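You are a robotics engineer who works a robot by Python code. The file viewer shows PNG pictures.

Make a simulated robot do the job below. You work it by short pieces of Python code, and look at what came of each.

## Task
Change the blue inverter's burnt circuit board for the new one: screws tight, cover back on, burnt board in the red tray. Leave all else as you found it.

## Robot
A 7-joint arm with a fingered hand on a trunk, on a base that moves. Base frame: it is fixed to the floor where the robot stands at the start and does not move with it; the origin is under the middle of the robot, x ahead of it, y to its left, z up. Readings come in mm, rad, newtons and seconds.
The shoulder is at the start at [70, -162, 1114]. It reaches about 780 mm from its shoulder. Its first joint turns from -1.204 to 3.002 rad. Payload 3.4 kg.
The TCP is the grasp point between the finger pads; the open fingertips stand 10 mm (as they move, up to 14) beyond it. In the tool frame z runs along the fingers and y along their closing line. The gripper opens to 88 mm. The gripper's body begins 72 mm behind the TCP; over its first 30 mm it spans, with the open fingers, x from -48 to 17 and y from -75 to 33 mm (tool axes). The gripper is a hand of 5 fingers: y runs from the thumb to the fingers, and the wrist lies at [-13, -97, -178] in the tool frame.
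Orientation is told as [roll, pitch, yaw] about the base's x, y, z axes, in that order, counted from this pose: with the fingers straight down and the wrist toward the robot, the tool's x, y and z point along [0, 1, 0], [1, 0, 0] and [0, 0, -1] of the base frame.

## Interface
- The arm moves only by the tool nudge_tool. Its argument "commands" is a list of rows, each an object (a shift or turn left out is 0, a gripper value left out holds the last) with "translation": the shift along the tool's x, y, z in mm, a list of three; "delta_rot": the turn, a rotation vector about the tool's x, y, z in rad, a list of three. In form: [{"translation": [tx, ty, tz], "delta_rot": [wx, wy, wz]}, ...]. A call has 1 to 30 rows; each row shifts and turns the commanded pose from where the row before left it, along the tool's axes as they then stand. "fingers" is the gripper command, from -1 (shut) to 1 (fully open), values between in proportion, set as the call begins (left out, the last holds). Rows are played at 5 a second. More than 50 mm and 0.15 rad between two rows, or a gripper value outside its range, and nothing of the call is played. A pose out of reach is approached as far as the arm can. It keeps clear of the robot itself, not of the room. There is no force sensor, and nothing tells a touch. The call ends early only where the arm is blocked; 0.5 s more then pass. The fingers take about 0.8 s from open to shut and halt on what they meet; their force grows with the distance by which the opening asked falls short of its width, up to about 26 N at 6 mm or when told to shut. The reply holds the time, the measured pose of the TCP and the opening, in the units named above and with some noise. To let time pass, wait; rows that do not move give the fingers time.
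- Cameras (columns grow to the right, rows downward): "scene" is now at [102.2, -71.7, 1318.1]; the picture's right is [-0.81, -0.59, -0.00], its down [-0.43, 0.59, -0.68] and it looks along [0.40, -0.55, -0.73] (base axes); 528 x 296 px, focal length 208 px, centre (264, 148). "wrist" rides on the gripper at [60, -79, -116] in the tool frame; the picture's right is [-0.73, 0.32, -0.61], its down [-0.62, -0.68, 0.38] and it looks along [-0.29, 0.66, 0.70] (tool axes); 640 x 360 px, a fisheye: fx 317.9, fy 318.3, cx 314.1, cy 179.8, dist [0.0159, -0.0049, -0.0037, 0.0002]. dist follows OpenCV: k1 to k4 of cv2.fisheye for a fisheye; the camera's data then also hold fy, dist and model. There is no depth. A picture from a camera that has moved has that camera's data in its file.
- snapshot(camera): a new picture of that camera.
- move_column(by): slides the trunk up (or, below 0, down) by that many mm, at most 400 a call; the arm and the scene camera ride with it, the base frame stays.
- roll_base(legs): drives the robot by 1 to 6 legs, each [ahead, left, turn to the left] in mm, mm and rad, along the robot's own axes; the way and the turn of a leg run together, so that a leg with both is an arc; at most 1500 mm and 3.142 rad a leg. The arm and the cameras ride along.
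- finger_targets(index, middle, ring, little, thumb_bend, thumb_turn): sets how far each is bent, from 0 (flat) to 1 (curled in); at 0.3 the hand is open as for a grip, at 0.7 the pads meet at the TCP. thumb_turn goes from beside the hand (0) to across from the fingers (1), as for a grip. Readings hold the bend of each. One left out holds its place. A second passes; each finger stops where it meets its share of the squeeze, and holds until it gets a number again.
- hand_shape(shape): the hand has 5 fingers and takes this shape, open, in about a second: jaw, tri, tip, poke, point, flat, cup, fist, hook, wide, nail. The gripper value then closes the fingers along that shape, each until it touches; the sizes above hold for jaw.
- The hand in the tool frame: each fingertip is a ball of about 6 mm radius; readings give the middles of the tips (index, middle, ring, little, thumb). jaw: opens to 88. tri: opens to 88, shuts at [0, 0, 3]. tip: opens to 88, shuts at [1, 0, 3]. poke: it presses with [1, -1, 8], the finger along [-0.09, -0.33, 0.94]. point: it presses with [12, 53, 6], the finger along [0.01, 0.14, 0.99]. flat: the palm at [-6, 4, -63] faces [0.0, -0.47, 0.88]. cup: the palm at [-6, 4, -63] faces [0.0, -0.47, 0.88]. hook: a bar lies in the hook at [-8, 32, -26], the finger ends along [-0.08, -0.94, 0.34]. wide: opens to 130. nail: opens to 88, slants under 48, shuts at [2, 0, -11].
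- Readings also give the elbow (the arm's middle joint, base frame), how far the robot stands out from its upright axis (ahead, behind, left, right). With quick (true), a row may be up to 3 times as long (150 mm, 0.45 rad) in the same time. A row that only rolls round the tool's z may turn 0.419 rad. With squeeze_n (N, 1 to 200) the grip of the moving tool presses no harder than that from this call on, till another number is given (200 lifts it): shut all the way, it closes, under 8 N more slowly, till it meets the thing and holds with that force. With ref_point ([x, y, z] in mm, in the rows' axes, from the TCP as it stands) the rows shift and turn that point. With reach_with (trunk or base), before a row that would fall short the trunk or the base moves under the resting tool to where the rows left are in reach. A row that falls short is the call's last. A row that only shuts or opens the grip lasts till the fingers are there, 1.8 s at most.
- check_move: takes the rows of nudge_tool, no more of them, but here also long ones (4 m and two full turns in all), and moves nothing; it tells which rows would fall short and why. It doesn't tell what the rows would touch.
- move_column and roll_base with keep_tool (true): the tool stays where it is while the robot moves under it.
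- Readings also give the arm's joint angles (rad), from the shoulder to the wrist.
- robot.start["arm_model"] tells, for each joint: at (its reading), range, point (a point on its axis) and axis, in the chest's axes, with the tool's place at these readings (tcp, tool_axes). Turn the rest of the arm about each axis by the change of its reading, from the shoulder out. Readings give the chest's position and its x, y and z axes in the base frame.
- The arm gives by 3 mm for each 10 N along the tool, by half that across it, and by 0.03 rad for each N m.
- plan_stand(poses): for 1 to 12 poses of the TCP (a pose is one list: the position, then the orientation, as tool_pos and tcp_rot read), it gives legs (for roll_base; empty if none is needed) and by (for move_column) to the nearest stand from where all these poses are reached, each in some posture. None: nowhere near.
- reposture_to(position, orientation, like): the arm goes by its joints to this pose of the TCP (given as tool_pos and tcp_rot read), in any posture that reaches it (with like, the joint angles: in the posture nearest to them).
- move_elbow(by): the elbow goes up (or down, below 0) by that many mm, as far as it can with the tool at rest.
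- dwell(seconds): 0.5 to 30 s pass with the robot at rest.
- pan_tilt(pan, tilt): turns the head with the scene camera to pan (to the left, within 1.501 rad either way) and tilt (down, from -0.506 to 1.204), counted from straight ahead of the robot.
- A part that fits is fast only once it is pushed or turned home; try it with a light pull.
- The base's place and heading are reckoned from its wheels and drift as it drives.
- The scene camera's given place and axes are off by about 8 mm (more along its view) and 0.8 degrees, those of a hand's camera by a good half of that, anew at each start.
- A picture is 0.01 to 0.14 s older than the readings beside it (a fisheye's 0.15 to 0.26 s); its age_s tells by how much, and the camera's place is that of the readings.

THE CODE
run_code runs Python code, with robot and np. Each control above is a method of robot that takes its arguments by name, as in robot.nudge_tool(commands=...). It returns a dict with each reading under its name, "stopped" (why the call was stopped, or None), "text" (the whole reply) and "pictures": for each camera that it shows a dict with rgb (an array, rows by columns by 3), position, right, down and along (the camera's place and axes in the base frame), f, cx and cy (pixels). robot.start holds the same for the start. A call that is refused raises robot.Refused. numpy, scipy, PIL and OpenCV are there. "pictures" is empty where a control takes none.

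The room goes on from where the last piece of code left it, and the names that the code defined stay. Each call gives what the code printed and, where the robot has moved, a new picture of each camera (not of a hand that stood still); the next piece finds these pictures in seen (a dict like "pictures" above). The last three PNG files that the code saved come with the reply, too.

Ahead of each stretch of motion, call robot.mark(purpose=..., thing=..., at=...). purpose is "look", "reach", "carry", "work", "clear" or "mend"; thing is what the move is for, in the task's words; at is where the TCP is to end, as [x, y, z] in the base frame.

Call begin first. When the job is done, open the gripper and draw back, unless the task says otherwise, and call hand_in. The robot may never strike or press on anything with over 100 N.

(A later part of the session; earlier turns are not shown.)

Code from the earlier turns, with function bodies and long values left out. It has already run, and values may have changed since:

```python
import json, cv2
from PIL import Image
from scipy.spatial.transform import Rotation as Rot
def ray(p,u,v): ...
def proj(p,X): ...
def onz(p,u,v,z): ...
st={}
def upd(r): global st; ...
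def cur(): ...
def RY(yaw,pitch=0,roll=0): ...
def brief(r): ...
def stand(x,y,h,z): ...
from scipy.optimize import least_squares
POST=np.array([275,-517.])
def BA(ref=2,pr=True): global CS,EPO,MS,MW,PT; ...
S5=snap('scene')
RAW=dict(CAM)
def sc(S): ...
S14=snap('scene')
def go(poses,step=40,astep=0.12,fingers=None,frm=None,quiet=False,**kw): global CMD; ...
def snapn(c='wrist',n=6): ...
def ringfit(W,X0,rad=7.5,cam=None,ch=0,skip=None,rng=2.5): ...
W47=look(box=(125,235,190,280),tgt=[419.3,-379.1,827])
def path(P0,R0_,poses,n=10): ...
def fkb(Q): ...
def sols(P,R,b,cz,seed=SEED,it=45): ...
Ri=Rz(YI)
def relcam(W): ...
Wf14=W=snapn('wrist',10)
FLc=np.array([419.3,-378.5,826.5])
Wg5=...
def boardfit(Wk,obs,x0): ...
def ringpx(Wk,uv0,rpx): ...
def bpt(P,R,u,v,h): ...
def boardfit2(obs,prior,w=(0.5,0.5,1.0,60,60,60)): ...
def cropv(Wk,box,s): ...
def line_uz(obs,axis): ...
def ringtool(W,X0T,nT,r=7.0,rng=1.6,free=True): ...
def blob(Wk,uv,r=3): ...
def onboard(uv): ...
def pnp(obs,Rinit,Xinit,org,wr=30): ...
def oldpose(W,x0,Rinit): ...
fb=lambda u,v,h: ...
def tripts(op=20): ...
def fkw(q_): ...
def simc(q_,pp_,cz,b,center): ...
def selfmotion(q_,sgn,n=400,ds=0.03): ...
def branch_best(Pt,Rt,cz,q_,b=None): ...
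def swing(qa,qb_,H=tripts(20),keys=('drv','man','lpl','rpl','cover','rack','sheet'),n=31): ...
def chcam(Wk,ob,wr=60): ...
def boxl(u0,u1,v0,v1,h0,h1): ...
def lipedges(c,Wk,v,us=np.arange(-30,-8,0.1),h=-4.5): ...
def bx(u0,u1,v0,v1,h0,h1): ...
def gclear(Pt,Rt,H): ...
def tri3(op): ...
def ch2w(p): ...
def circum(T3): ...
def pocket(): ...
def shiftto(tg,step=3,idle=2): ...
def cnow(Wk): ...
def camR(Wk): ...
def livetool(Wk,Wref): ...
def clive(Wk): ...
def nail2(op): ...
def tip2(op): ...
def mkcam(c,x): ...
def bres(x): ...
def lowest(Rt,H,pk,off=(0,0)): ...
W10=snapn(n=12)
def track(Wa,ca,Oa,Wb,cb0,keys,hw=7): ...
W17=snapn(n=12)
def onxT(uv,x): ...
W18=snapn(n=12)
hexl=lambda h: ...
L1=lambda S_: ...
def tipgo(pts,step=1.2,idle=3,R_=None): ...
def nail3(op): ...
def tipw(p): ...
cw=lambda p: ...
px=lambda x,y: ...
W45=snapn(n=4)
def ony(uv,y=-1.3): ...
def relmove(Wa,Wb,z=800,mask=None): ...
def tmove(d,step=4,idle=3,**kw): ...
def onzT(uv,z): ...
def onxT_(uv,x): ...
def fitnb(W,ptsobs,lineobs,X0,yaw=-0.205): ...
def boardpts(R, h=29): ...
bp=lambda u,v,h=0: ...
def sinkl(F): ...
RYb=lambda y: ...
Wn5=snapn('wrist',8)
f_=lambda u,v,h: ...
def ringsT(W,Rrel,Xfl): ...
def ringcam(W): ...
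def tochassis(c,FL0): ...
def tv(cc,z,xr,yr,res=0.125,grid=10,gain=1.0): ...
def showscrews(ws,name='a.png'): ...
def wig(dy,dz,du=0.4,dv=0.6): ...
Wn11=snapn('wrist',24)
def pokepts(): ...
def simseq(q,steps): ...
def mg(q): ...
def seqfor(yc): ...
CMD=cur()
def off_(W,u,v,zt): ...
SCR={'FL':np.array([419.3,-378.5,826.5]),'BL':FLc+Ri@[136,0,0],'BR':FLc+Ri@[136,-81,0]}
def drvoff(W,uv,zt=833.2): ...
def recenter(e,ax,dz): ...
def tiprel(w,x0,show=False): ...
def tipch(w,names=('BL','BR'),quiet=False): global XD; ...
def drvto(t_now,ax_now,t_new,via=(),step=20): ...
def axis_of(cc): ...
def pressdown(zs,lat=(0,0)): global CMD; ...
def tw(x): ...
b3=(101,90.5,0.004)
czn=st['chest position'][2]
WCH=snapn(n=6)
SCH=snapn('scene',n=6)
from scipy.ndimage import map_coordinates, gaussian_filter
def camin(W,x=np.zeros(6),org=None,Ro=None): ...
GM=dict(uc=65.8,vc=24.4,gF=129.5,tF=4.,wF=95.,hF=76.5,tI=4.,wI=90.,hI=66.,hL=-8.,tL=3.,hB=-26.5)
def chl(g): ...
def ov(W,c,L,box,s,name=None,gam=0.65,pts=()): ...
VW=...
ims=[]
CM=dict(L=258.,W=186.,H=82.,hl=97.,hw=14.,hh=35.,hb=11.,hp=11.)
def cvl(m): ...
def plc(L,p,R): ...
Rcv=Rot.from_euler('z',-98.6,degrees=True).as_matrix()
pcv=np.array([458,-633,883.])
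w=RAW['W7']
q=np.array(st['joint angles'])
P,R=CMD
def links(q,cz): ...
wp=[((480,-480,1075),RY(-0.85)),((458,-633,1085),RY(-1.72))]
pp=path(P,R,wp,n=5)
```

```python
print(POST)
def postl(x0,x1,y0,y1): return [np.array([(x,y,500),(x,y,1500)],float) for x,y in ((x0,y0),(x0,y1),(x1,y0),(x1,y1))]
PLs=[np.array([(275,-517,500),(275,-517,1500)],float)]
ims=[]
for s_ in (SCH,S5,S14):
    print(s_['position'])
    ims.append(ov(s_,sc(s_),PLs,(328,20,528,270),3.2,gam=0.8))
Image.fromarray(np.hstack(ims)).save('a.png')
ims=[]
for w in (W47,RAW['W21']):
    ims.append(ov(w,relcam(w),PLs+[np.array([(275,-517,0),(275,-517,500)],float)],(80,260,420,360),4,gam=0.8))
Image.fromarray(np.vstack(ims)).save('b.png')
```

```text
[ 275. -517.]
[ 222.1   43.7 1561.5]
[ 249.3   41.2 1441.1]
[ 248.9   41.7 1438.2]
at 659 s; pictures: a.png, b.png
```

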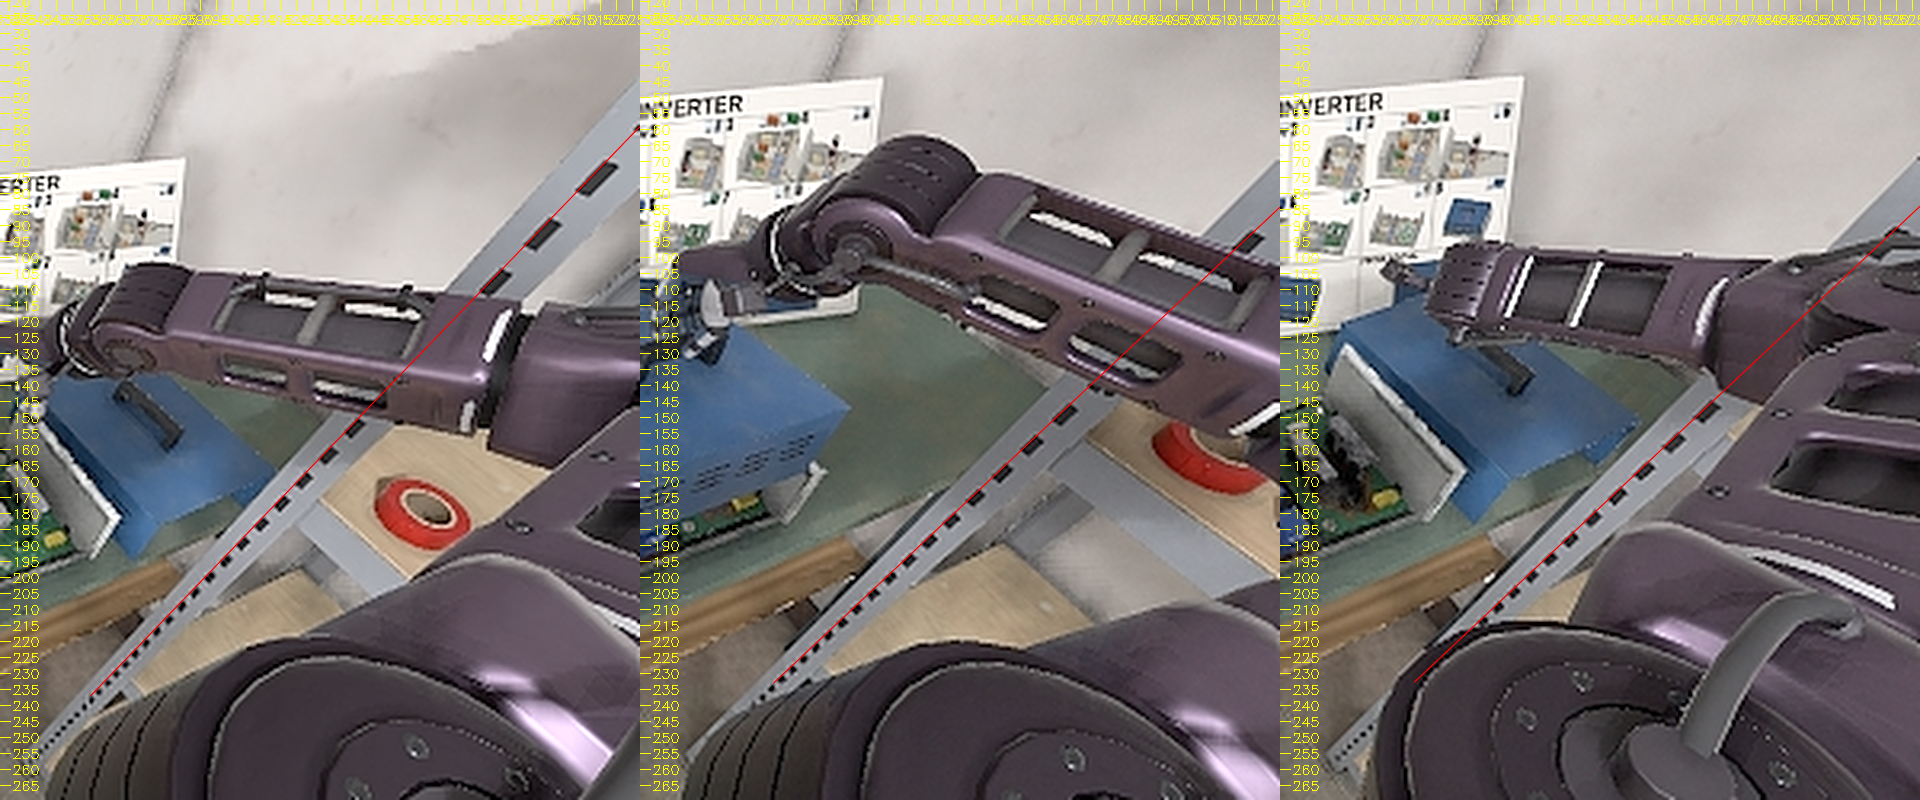

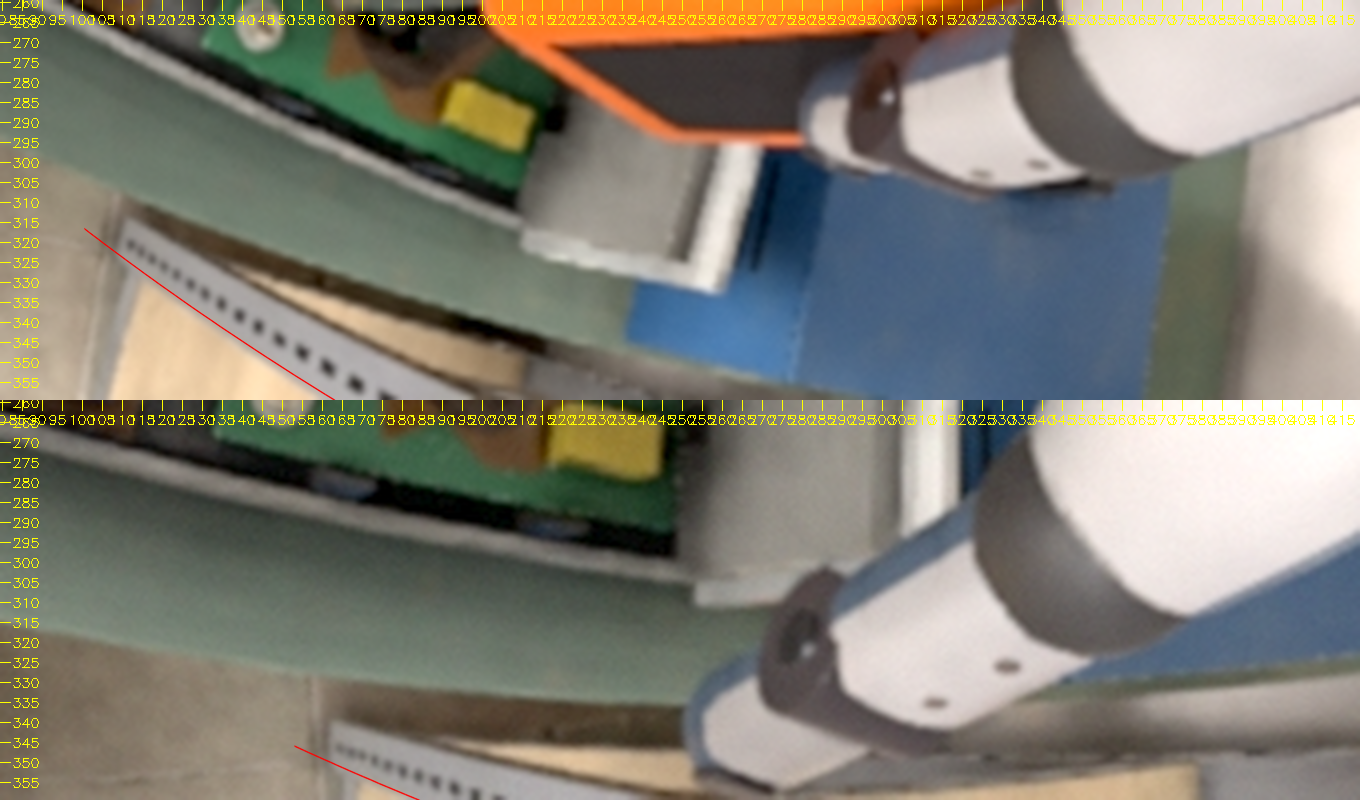

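```python
def vplane(obsv):
    A=[];bv=[]
    for c,uv in obsv:
        o,d=ray(c,*uv); n=np.array([-d[1],d[0]]); n/=np.linalg.norm(n); A.append(n); bv.append(n@o[:2])
    x=np.linalg.lstsq(np.array(A),np.array(bv),rcond=None)[0]; return x.round(1),(np.array(A)@x-bv).round(1)
print(onz(relcam(W47),111.5,313,0),onz(relcam(W47),107,324,0),onz(relcam(RAW['W21']),163,340,0),onz(relcam(RAW['W21']),160,351,0))
# left edge
e1=[(sc(SCH),(328+600/3.2-.5,20+125/3.2-.5)),(sc(SCH),(328+260/3.2-.5,20+480/3.2-.5)),(relcam(W47),(80+400/4-.5,260+367/4-.5)),(relcam(RAW['W21']),(80+560/4-.5,260+(774-400)/4-.5))]
print(vplane(e1))
e2=[(sc(SCH),(328+610/3.2-.5,20+220/3.2-.5)),(sc(SCH),(328+240/3.2-.5,20+575/3.2-.5)),(relcam(W47),(80+300/4-.5,260+370/4-.5)),(relcam(RAW['W21']),(80+440/4-.5,260+(792-400)/4-.5))]
print(vplane(e2))
print(links(q,czn).round())
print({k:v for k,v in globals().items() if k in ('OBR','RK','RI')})
print(PT['shBL'],PT['shBR'],PT['shTL'],PT['shTR'])
```

```text
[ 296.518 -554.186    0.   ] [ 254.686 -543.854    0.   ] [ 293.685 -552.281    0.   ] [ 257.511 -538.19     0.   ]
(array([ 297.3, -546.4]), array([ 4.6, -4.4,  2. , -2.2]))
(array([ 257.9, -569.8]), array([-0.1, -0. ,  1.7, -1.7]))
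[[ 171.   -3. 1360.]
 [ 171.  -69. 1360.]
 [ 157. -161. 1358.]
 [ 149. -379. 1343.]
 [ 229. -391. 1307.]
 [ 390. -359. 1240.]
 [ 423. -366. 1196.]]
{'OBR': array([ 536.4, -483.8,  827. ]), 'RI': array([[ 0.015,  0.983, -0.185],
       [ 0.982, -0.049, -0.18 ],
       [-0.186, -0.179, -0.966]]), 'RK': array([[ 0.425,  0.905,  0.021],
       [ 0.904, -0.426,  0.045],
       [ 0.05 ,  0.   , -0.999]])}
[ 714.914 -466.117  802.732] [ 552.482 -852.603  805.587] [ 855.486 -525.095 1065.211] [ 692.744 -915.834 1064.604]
at 659 s; pictures: none, as the robot has not moved
```

```python
wp=[((505,-490,1075),RY(-1.0)),((459,-634,1085),RY(-1.72))]
r=go(wp,step=35,astep=0.13,fingers=0.0)
print(r['shape'],r['fingertips'])
r=upd(robot.move_column(by=-120)); brief(r); CMD=cur(); print(r['chest position'])
WK=snapn(n=4); SK=snapn('scene',n=4)
ov(WK,relcam(WK),plc(cvl(CM),pcv,Rcv),(0,0,460,360),3,'a.png')
```

```text
stop None t 661.9 pos [458.8, -636.0, 1085.2] rot [-0.002, 0.001, -1.715] w 43.6 q [1.503, 1.281, -2.047, 0.67, 1.325, -0.983, 1.351] elb [281.7, -359.1, 1342.8]
tri [[7.8, 28.1, 2.8], [-6.4, 27.0, 2.8], [-21.0, -5.7, -47.3], [-30.8, -6.9, -51.0], [0.1, -28.9, 2.0]]
stop None t 664.1 pos [459.6, -636.1, 966.2] rot [0.001, -0.001, -1.716] w 43.6 q [1.532, 1.278, -2.108, 0.674, 1.351, -0.97, 1.363] elb [282.6, -357.8, 1225.7]
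[98.9, 87.9, 1244.5]
at 664 s; pictures: scene, wrist, a.png
```

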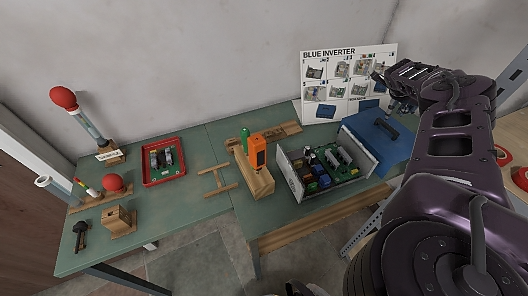

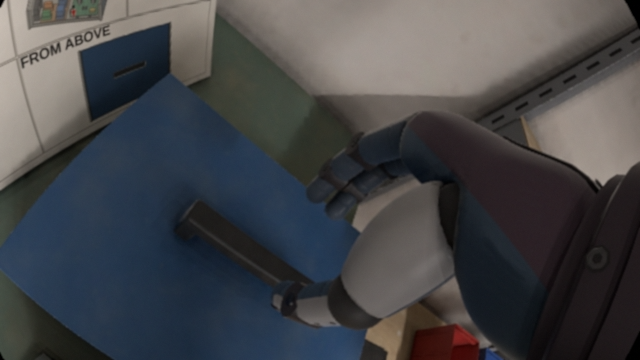

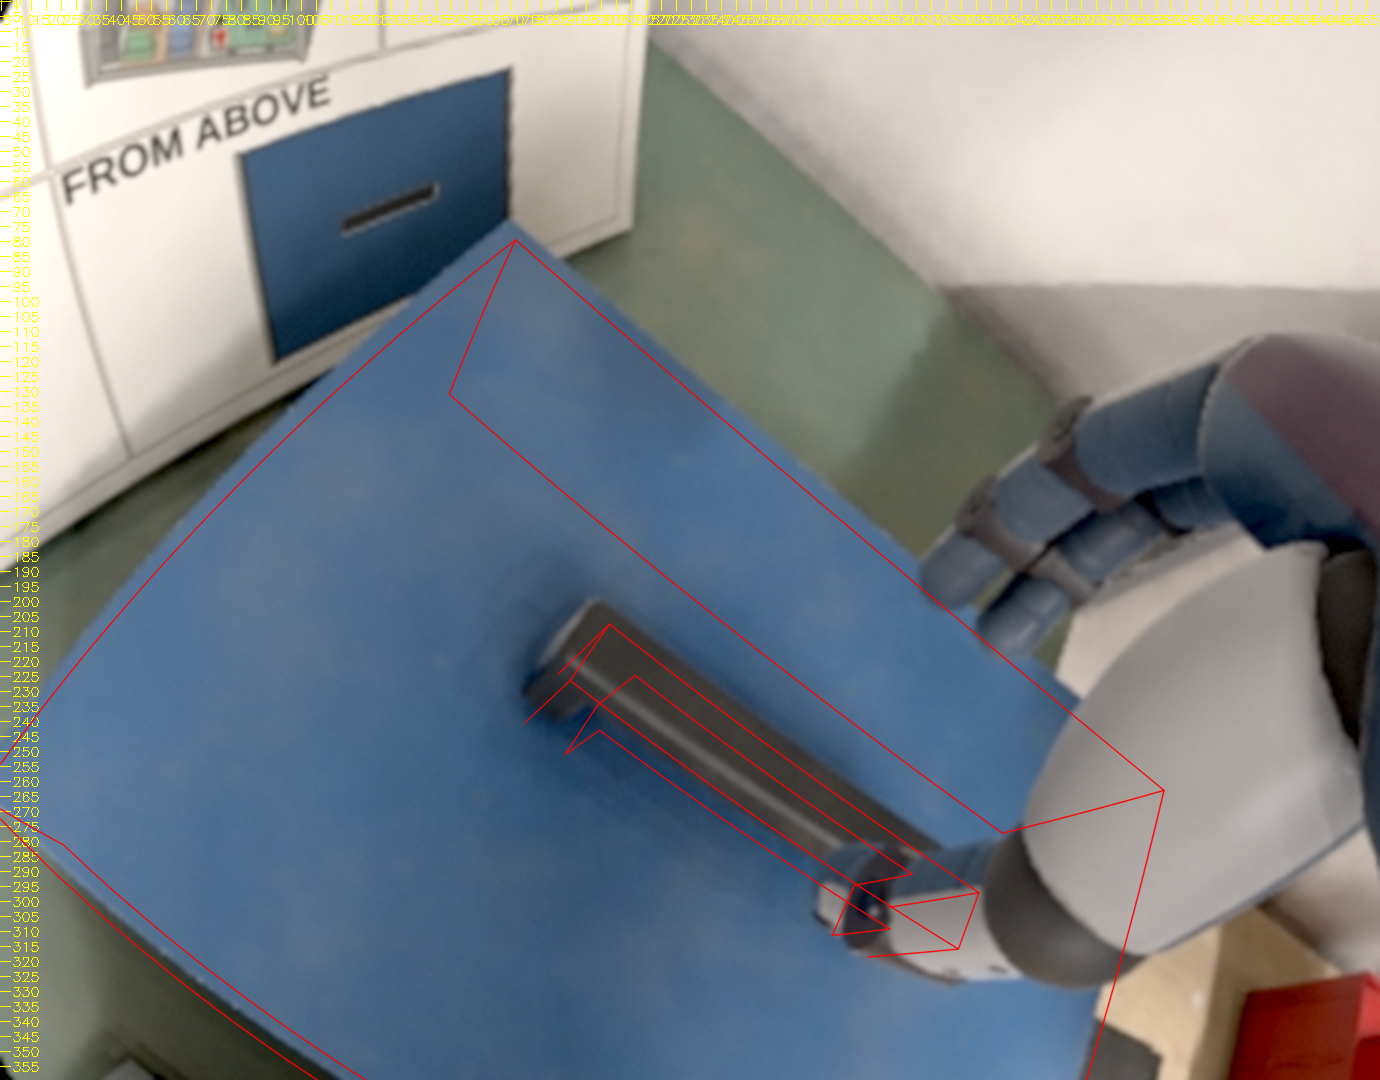

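```python
HP_=np.array([(258,300),(275,272),(335,268),(352,230),(318,222),(298,195),(310,160),(410,105),(640,150),(640,360),(455,360),(455,285),(380,335),(300,345),(265,330)],np.int32)
HMASK=np.zeros((360,640),np.uint8); cv2.fillPoly(HMASK,[HP_],1)
def chan(W,ch):
    key='_'+ch
    if key not in W:
        im=W.get('f32',W['rgb']).astype(np.float32)
        W[key]=gaussian_filter({'blue':im[...,2]-im[...,0],'lum':im.mean(2),'red':im[...,0],'bg':im[...,2]-im[...,1]}[ch],0.6)
    return W[key]
def epts(W,c,line,ch,rng,t=(0.04,0.96),thr=2.0,sp=3.0,mask=True,sgn=0):
    im=chan(W,ch); Hh_,Ww_=im.shape
    ts=np.linspace(t[0],t[1],200); X=line[0]+np.outer(ts,line[1]-line[0]); uv=proj(c,X); s=np.r_[0,np.cumsum(np.linalg.norm(np.diff(uv,axis=0),axis=1))]
    idx=np.unique(np.searchsorted(s,np.arange(0,s[-1],sp)).clip(0,198)); out=[]; rs=np.arange(-rng-1,rng+1.01,0.25)
    for i in idx:
        p=uv[i]; d=uv[i+1]-uv[i]; d/=np.linalg.norm(d); nn=np.array([-d[1],d[0]])
        if not(2<p[0]<Ww_-3 and 2<p[1]<Hh_-3): continue
        if mask and Ww_==640 and HMASK[int(p[1]),int(p[0])]: continue
        Q=p+np.outer(rs,nn); v=np.mean([map_coordinates(im,[Q[:,1]+a*d[1],Q[:,0]+a*d[0]],order=1,mode='nearest') for a in (-1,0,1)],0)
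        v=gaussian_filter(v,2.0,mode='nearest'); g=np.gradient(v)*4; g=np.abs(g) if sgn==0 else g*sgn
        j=4+int(np.argmax(g[4:-4]))
        if g[j]<thr or g[j]<g[j-1] or g[j]<g[j+1]: continue
        dd=(g[j-1]-g[j+1])/(2*(g[j-1]-2*g[j]+g[j+1])-1e-9); e=p+(rs[j]+dd*0.25)*nn
        if 1<e[0]<Ww_-2 and 1<e[1]<Hh_-2: out.append(e)
    return np.array(out).reshape(-1,2)
def camrays(c,uv):
    c0=dict(c); c0.update(position=np.zeros(3),right=np.array([1.,0,0]),down=np.array([0,1.,0]),along=np.array([0,0,1.]))
    D=np.array([ray(c0,u,v)[1] for u,v in uv]); return D/np.linalg.norm(D,axis=1,keepdims=True)
def lres(c,line,Dc):
    n=np.cross(line[0]-c['position'],line[1]-c['position']); n/=np.linalg.norm(n)
    return Dc@np.array([n@c['right'],n@c['down'],n@c['along']])*c['f']
def rz(a): return Rot.from_euler('z',a).as_matrix()
# views
V={'A4':RAW['W4'],'A5':RAW['W5'],'A6':RAW['W6'],'A7':RAW['W7'],'K':WK,'N5':Wn5,'R20':RAW['W20'],'N11':Wn11}
pB=Ri.T@(np.array([461.5,-638,884.])-FLc)
PAR=dict(L=256.,W=184.,H=82.,hl=96.,hw=14.,hh=34.,hb=11.,hp=11.,Au=68.,Av=24.,Ah=69.,Ay=0.,Bu=pB[0],Bv=pB[1],Bh=pB[2],By=np.radians(-98.6)+0.19)
XC={k:np.zeros(6) for k in V}
def covL(par,w): return plc(cvl(par),np.array([par[w+'u'],par[w+'v'],par[w+'h']]),rz(par[w+'y']))
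ims=[ov(V[k],camin(V[k],XC[k]),covL(PAR,'A' if k[0]=='A' else 'B'),(0,0,440,360),1.6) for k in ['A4','A5','A6','K','R20','N11']]
Image.fromarray(np.vstack([np.hstack(ims[i:i+2]) for i in range(0,6,2)])).save('a.png')
```

```text
at 664 s; pictures: a.png
```

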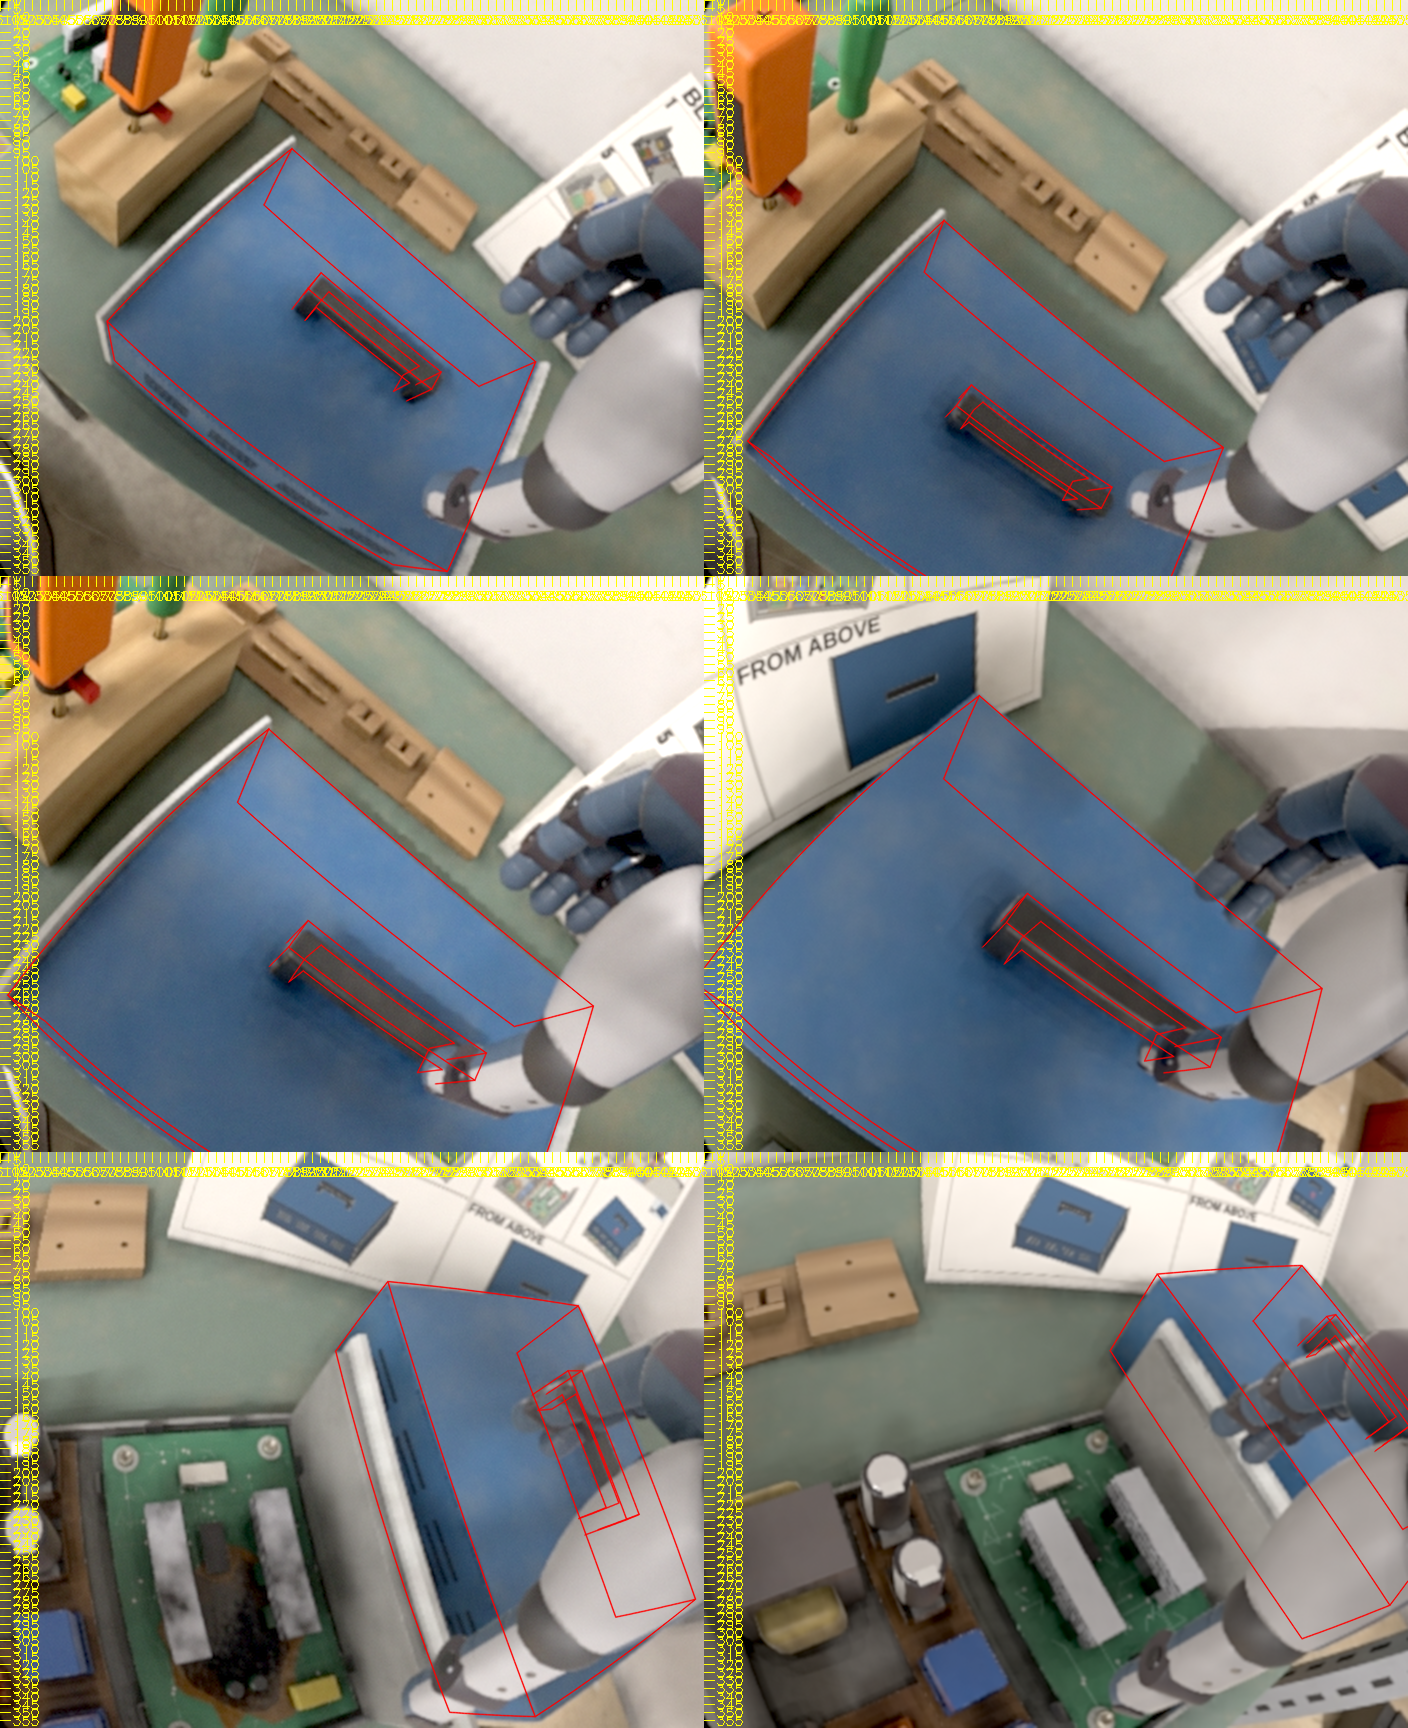

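```python
def tri2(obsv):
    A=np.zeros((3,3)); bv=np.zeros(3)
    for c,uv in obsv:
        o,d=ray(c,*uv); d=d/np.linalg.norm(d); M_=np.eye(3)-np.outer(d,d); A+=M_; bv+=M_@o
    return np.linalg.solve(A,bv)
def blob(W,uv,r=3.0,s=1.2):
    im=chan(W,'lum'); key='_dog%s'%s
    if key not in W: W[key]=gaussian_filter(im,s*2.2)-gaussian_filter(im,s*0.7)
    D=W[key]; g=np.arange(-r,r+.01,0.1); U_,V_=np.meshgrid(uv[0]+g,uv[1]+g); v=map_coordinates(D,[V_,U_],order=3,mode='nearest'); i=np.unravel_index(v.argmax(),v.shape)
    return np.array([U_[i],V_[i]]),float(v[i]),min(i)>0 and max(i)<len(g)-1
V.update(CH=WCH,W45=W45,R21=RAW['W21'],R22=RAW['W22'],W47=W47)
XC={k:np.zeros(6) for k in V}
LM0={'h1':((246,150),(301,100)),'h2':((269,142),(324,95)),'h3':((270,169),(329,125)),'s1':((209,105),(256,44)),'s2':((231,123),(282,67))}
LM={}
for k,(a_,b_) in LM0.items():
    ua=blob(WCH,a_)[0]; ub=blob(RAW['W7'],b_)[0]; LM[k]=tri2([(camin(WCH),ua),(camin(RAW['W7']),ub)]); print(k,ua,ub,LM[k])
POB=[]
for vk,w in V.items():
    c=camin(w); row=[]
    for k,X in LM.items():
        uv=proj(c,X)
        if not(6<uv[0]<630 and 6<uv[1]<354) or HMASK[int(uv[1]),int(uv[0])] or vk in('K',): continue
        u2,val,ok=blob(w,uv,4.0,1.2 if k[0]=='h' else 1.8); row.append((k,(u2-uv).round(1),round(val,1),ok))
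        if ok and val>2.0: POB.append((vk,k,u2))
    print(vk,row)
ROB=[]
for vk,nms in {'CH':('FL','BL','BR'),'R20':('BL','BR'),'R21':('FL','BL','BR'),'N11':('BL','BR'),'W47':('FL','BL','BR')}.items():
    for nm in nms:
        rf=ringfit(V[vk],SCR[nm],7.0,cam=relcam(V[vk]),rng=3.5); print(vk,nm,(Ri.T@(rf[0]-SCR[nm])).round(1),round(rf[1],1),round(rf[3],2))
        if abs(rf[1]-7.1)<0.5: ROB.append((vk,Ri.T@(SCR[nm]-FLc),rf[2]))
```

```text
h1 [245.8 149.6] [300.8  99.9] [294.255  48.216 -22.049]
h2 [268.5 142.2] [324.1  95.2] [335.68   26.497 -21.375]
h3 [269.8 168.7] [328.7 124.8] [295.674   1.263 -21.731]
s1 [207.8 105.3] [254.9  45. ] [308.01  135.686 -17.404]
s2 [229.9 122.7] [280.9  67.5] [312.13   92.98  -19.391]
A4 [('h1', array([-0.2, -0.4]), 8.9, np.True_), ('h2', array([-0.3, -0.1]), 6.2, np.True_), ('h3', array([-0.4, -0.4]), 7.1, np.True_), ('s1', array([ 0.8, -0.9]), 17.5, np.True_), ('s2', array([ 0.5, -1.2]), 19.8, np.True_)]
A5 [('h1', array([0. , 1.2]), 17.7, np.True_), ('h2', array([0.2, 1. ]), 13.1, np.True_), ('h3', array([0.3, 1.2]), 16.9, np.True_), ('s1', array([ 1.4, -0.9]), 24.5, np.True_), ('s2', array([ 1.3, -0.7]), 27.1, np.True_)]
A6 [('h1', array([-0.8,  0.9]), 19.3, np.True_), ('h2', array([-0.9,  0.8]), 10.9, np.True_), ('h3', array([-0.7,  1. ]), 16.4, np.True_), ('s1', array([ 0.6, -0.3]), 22.4, np.True_), ('s2', array([-0.3,  0.8]), 27.0, np.True_)]
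A7 [('h1', array([0.3, 0.4]), 22.6, np.True_), ('h2', array([0.1, 0.2]), 7.3, np.True_), ('h3', array([0.2, 0.3]), 14.2, np.True_), ('s1', array([ 0.8, -0.3]), 29.4, np.True_), ('s2', array([ 0.9, -0.3]), 27.4, np.True_)]
K []
N5 [('h1', array([1.3, 0. ]), 32.8, np.True_), ('h2', array([ 1.2, -0.4]), 28.1, np.True_), ('h3', array([ 1.5, -0.6]), 31.9, np.True_)]
R20 [('h1', array([-1. , -0.7]), 35.6, np.True_), ('h2', array([-0.6, -0.8]), 27.5, np.True_), ('h3', array([-0.7, -1. ]), 32.7, np.True_)]
N11 [('h1', array([ 1.4, -1.1]), 26.2, np.True_), ('h2', array([ 1.5, -1.2]), 20.2, np.True_), ('h3', array([ 1.8, -1.3]), 28.5, np.True_), ('s2', array([ 1. , -0.8]), 31.8, np.True_)]
CH [('h1', array([-0.3, -0.3]), 15.5, np.True_), ('h2', array([-0.2, -0.2]), 13.5, np.True_), ('h3', array([-0.2, -0.3]), 18.5, np.True_), ('s1', array([ 0.4, -1.2]), 22.3, np.True_), ('s2', array([ 0.6, -1.3]), 26.8, np.True_)]
W45 [('h1', array([2.1, 0.3]), 21.2, np.True_), ('h2', array([2.4, 0.4]), 15.2, np.True_), ('h3', array([2.2, 0.4]), 18.4, np.True_), ('s1', array([ 2.6, -1.6]), 21.5, np.True_), ('s2', array([ 2.3, -0.5]), 26.4, np.True_)]
R21 [('h1', array([-0.4, -2. ]), 17.1, np.True_), ('h2', array([-0.6, -1.9]), 11.3, np.True_), ('h3', array([-0.3, -1.8]), 19.4, np.True_), ('s2', array([ 0.1, -2.7]), 27.4, np.True_)]
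R22 [('h1', array([0.9, 0.9]), 13.1, np.True_), ('h2', array([1. , 0.6]), 6.5, np.True_), ('s1', array([ 1.3, -1. ]), 22.8, np.True_), ('s2', array([ 1.9, -0.2]), 20.3, np.True_)]
W47 [('h1', array([0.3, 0.3]), 15.3, np.True_), ('h2', array([0.3, 0.4]), 12.5, np.True_), ('h3', array([0.6, 0.2]), 10.9, np.True_), ('s1', array([ 1.4, -0.7]), 29.7, np.True_), ('s2', array([ 1. , -0.1]), 28.5, np.True_)]
CH FL [-1.1  0.9  0. ] 7.2 0.07
CH BL [-0.3  0.8  0. ] 7.2 0.08
CH BR [-0.6  0.8  0. ] 7.0 0.1
R20 BL [ 0.4 -0.6  0. ] 7.0 0.08
R20 BR [ 0.3 -0.8  0. ] 7.0 0.08
R21 FL [-0.4  0.7  0. ] 7.0 0.1
R21 BL [0.2 0.4 0. ] 7.0 0.14
R21 BR [-0.3  0.5  0. ] 7.1 0.1
N11 BL [-1.3 -0.9  0. ] 7.1 0.08
N11 BR [-1.3 -0.9  0. ] 6.9 0.08
W47 FL [-1.1 -0.1  0. ] 6.9 0.1
W47 BL [-1.  -0.6  0. ] 6.9 0.16
W47 BR [-1.2 -0.3  0. ] 7.0 0.1
at 664 s; pictures: none, as the robot has not moved
```

```python
PAR.update(uc=68.,vc=24.,gF=130.,tF=4.5,wF=96.,hF=76.5,tI=4.,wI=90.,hI=66.,hL=-8.,tL=3.,hB=-26.5)
def allL(par):
    o={}
    for w in 'AB':
        for k,v in covL(par,w).items(): o[w+k]=v
    for k,v in chl(par).items(): o[k]=v
    return o
SPEC=[]
for vk in ('A4','A5','A6','A7'):
    SPEC+=[(vk,'AtB','blue',(0.05,0.95)),(vk,'AtL','blue',(0.05,0.95)),(vk,'AhBt','blue',(0.1,0.9)),(vk,'AhFb','blue',(0.1,0.9)),(vk,'LFo','lum',(0.05,0.9))]
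    SPEC+=[(vk,'AbF' if vk=='A4' else 'AtF','blue',(0.05,0.95))]
    SPEC+=[(vk,'RFo','lum',(0.05,0.95)),(vk,'AtR','blue',(0.05,0.95))]
SPEC+=[('K',l,'blue',t) for l,t in (('BtB',(0.3,0.95)),('BtL',(0.03,0.7)),('BtF',(0.05,0.95)),('BtR',(0.05,0.95)),('BhBt',(0.1,0.9)),('BhFb',(0.1,0.9)),('BpFLo',(0.2,0.8)),('BheL',(0.2,0.8)))]
SPEC+=[('N5',l,'blue',t) for l,t in (('BtB',(0.45,0.95)),('BtL',(0.03,0.3)),('BvFL',(0.1,0.8)),('BhBt',(0.1,0.9)),('BhFb',(0.2,0.9)),('BpFLo',(0.2,0.8)))]
SPEC+=[('R20',l,'blue',t) for l,t in (('BtL',(0.03,0.35)),('BvFL',(0.1,0.85)),('BtB',(0.8,0.97)))]
SPEC+=[('N11',l,'blue',t) for l,t in (('BtL',(0.03,0.3)),('BvFL',(0.1,0.9)),('BbF',(0.92,0.99)),('BtB',(0.8,0.97)))]
SPEC+=[('CH','LFo','lum',(0.03,0.97)),('W47','LFo','lum',(0.03,0.97)),('W45','LFo','lum',(0.3,0.8)),('R20','RFo','lum',(0.35,0.97)),('R21','RFo','lum',(0.1,0.6)),('N11','RFo','lum',(0.7,0.97)),('W47','RFo','lum',(0.02,0.15))]
FREE=['L','W','H','hl','hw','hh','hb','Au','Av','Ah','Ay','Bu','Bv','Bh','By','vc','gF','hF']
def solve(spec,free,rngs=(5,3,2),pob=None,rob=None,pri={}):
    global XC,LM,EO
    pob=POB if pob is None else pob; rob=ROB if rob is None else rob
    vks=list(V); lks=list(LM)
    for rng_ in rngs:
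        AL=allL(PAR); EO=[]
        for vk,l,ch,t in spec:
            c=camin(V[vk],XC[vk]); e=epts(V[vk],c,AL[l],ch,rng_,t)
            if len(e): EO.append((vk,l,e,camrays(c,e)))
        x0=np.r_[[PAR[k] for k in free],np.concatenate([XC[k] for k in vks]),np.concatenate([LM[k] for k in lks])]
        def unp(x):
            par=dict(PAR); par.update(zip(free,x[:len(free)])); n=len(free)
            xc={k:x[n+6*i:n+6*i+6] for i,k in enumerate(vks)}; n+=6*len(vks)
            return par,xc,{k:x[n+3*i:n+3*i+3] for i,k in enumerate(lks)}
        def res(x):
            par,xc,lm=unp(x); AL=allL(par); cs={k:camin(V[k],xc[k]) for k in vks}
            r=[lres(cs[vk],AL[l],D)/0.25/np.sqrt(max(1,len(e)/8)) for vk,l,e,D in EO]
            r+=[(proj(cs[vk],lm[k])-uv)/(0.15 if k[0]=='h' else 0.6) for vk,k,uv in pob]+[(proj(cs[vk],X)-uv)/0.12 for vk,X,uv in rob]
            r+=[xc[k]/[1.5,1.5,1.2,.003,.003,.003] for k in vks]+[np.array([(par[k]-m)/s]) for k,(m,s) in pri.items()]
            return np.concatenate(r)
        sc_=np.r_[[0.003 if k[1:]=='y' else 1 for k in free],np.tile([1,1,1,.003,.003,.003],len(vks)),np.ones(3*len(lks))]
        s=least_squares(res,x0,loss='soft_l1',x_scale=sc_,max_nfev=12); par,XC,LM=unp(s.x); PAR.update(par)
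    cov=np.linalg.pinv(s.jac.T@s.jac); sd=np.sqrt(np.diag(cov))
    print({k:(round(float(PAR[k]),4 if k[1:]=='y' else 2),round(float(sd[i]),4 if k[1:]=='y' else 2)) for i,k in enumerate(free)})
    AL=allL(PAR)
    for vk in vks:
        c=camin(V[vk],XC[vk]); print(vk,XC[vk][:3].round(1),(XC[vk][3:]*1000).round(1),[(l,len(e),round(float(np.median(lres(c,AL[l],D))),2),round(float(np.std(lres(c,AL[l],D))),2)) for v_,l,e,D in EO if v_==vk])
    print({k:v.round(2) for k,v in LM.items()})
import time as _t; t0_=_t.time(); solve(SPEC,FREE,pri={'hw':(14,1),'hb':(11,1)}); print(_t.time()-t0_)
def showv(vk,box,s,name=None):
    AL=allL(PAR); c=camin(V[vk],XC[vk]); ls=[l for v_,l,e,D in EO if v_==vk]
    return ov(V[vk],c,{l:AL[l] for l in ls},box,s,name,pts=[p for v_,l,e,D in EO if v_==vk for p in e])
showv('A7',(0,0,460,360),3,'a.png'); showv('K',(0,0,460,360),3,'b.png'); showv('A4',(40,60,380,360),4,'c.png')
```

```text
{'L': (256.29, 0.67), 'W': (187.66, 0.49), 'H': (81.7, 0.37), 'hl': (98.97, 0.48), 'hw': (14.81, 0.13), 'hh': (32.06, 0.18), 'hb': (11.04, 0.21), 'Au': (67.3, 0.42), 'Av': (22.2, 0.19), 'Ah': (69.77, 0.63), 'Ay': (-0.0024, 0.0008), 'Bu': (89.24, 0.42), 'Bv': (-246.53, 0.82), 'Bh': (57.35, 0.69), 'By': (-1.5169, 0.0028), 'vc': (21.86, 0.18), 'gF': (131.56, 0.33), 'hF': (75.96, 0.59)}
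A4 [-0.8  1.6 -1.8] [-3.7 -4.6 -1.2] [('AtB', 48, -0.05, 0.09), ('AtL', 49, 0.01, 0.18), ('AhBt', 27, 0.03, 0.14), ('AhFb', 21, 0.08, 0.1), ('LFo', 49, -0.02, 0.09), ('AbF', 66, -0.14, 0.17), ('RFo', 18, 0.09, 0.15), ('AtR', 18, -0.11, 0.1)]
A5 [ 3.8  1.3 -2.1] [-1.7  2.2  0.9] [('AtB', 65, 0.02, 0.07), ('AtL', 58, 0.05, 0.19), ('AhBt', 31, 0.23, 0.21), ('AhFb', 24, -0.22, 0.21), ('LFo', 58, -0.04, 0.07), ('AtF', 35, -0.06, 0.17), ('RFo', 5, 0.01, 0.04), ('AtR', 4, -0.09, 0.05)]
A6 [0.9 0.2 3.7] [-0.7  2.4  0.4] [('AtB', 73, 0.02, 0.1), ('AtL', 72, 0.01, 0.24), ('AhBt', 29, -0.06, 0.16), ('AhFb', 26, -0.07, 0.13), ('LFo', 70, -0.03, 0.07), ('AtF', 40, 0.08, 0.14), ('RFo', 7, 0.04, 0.06), ('AtR', 6, 0.08, 0.08)]
A7 [1.4 0.1 2.5] [ 2.3  0.8 -1.4] [('AtB', 53, 0.02, 0.1), ('AtL', 84, -0.1, 0.28), ('AhBt', 35, -0.04, 0.15), ('AhFb', 28, -0.03, 0.17), ('LFo', 78, 0.02, 0.08), ('AtF', 45, 0.01, 0.13), ('RFo', 19, 0.01, 0.12), ('AtR', 16, 0.05, 0.12)]
K [-1.9 -0.1 -0.3] [ 2.2 -2.9 -3.2] [('BtB', 53, -0.05, 0.18), ('BtL', 60, 0.05, 0.21), ('BtF', 44, 0.01, 0.07), ('BtR', 7, 0.02, 0.09), ('BhBt', 36, -0.09, 0.15), ('BhFb', 26, 0.14, 0.08), ('BpFLo', 4, 0.69, 0.33), ('BheL', 5, -1.14, 0.57)]
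N5 [ 0.5  0.9 -1.7] [ 1.4 -2.5  4.3] [('BtB', 32, -0.04, 0.12), ('BtL', 13, -0.04, 0.13), ('BvFL', 13, 0.05, 0.16), ('BhBt', 26, 0.12, 0.16), ('BhFb', 18, -0.03, 0.1), ('BpFLo', 5, 0.17, 0.15)]
R20 [-0.2  0.1 -0.7] [ 1.  -0.1  2.6] [('BtL', 16, -0.01, 0.07), ('BvFL', 14, -0.15, 0.18), ('BtB', 9, 0.0, 0.17), ('RFo', 53, -0.01, 0.08)]
N11 [2.4 0.6 0.2] [-0.1  5.7  3.1] [('BtL', 11, 0.06, 0.06), ('BvFL', 15, 0.17, 0.16), ('BbF', 5, 0.13, 0.18), ('BtB', 10, 0.16, 0.26), ('RFo', 17, 0.03, 0.11)]
CH [ 1.7 -0.3 -0.5] [-2.1  2.8  1. ] [('LFo', 66, 0.03, 0.06)]
W45 [ 1.5  2.  -0.3] [1.  0.9 1.7] [('LFo', 43, -0.04, 0.1)]
R21 [ 0.7 -0.3 -0.1] [-1.5  1.4  0.4] [('RFo', 16, -0.03, 0.03)]
R22 [ 0.8 -0.4  0.1] [-0.5 -0.2  0.1] []
W47 [1.5 0.  0.5] [0.2 1.7 0.9] [('LFo', 62, -0.0, 0.05), ('RFo', 3, -0.04, 0.92)]
{'h1': array([286.68,  49.  , -13.36]), 'h2': array([327.48,  27.81, -13.12]), 'h3': array([288.97,   3.04, -13.71]), 's1': array([305.41, 134.95, -10.95]), 's2': array([306.74,  92.64, -11.48])}
41.97919225692749
at 664 s; pictures: a.png, b.png, c.png
```

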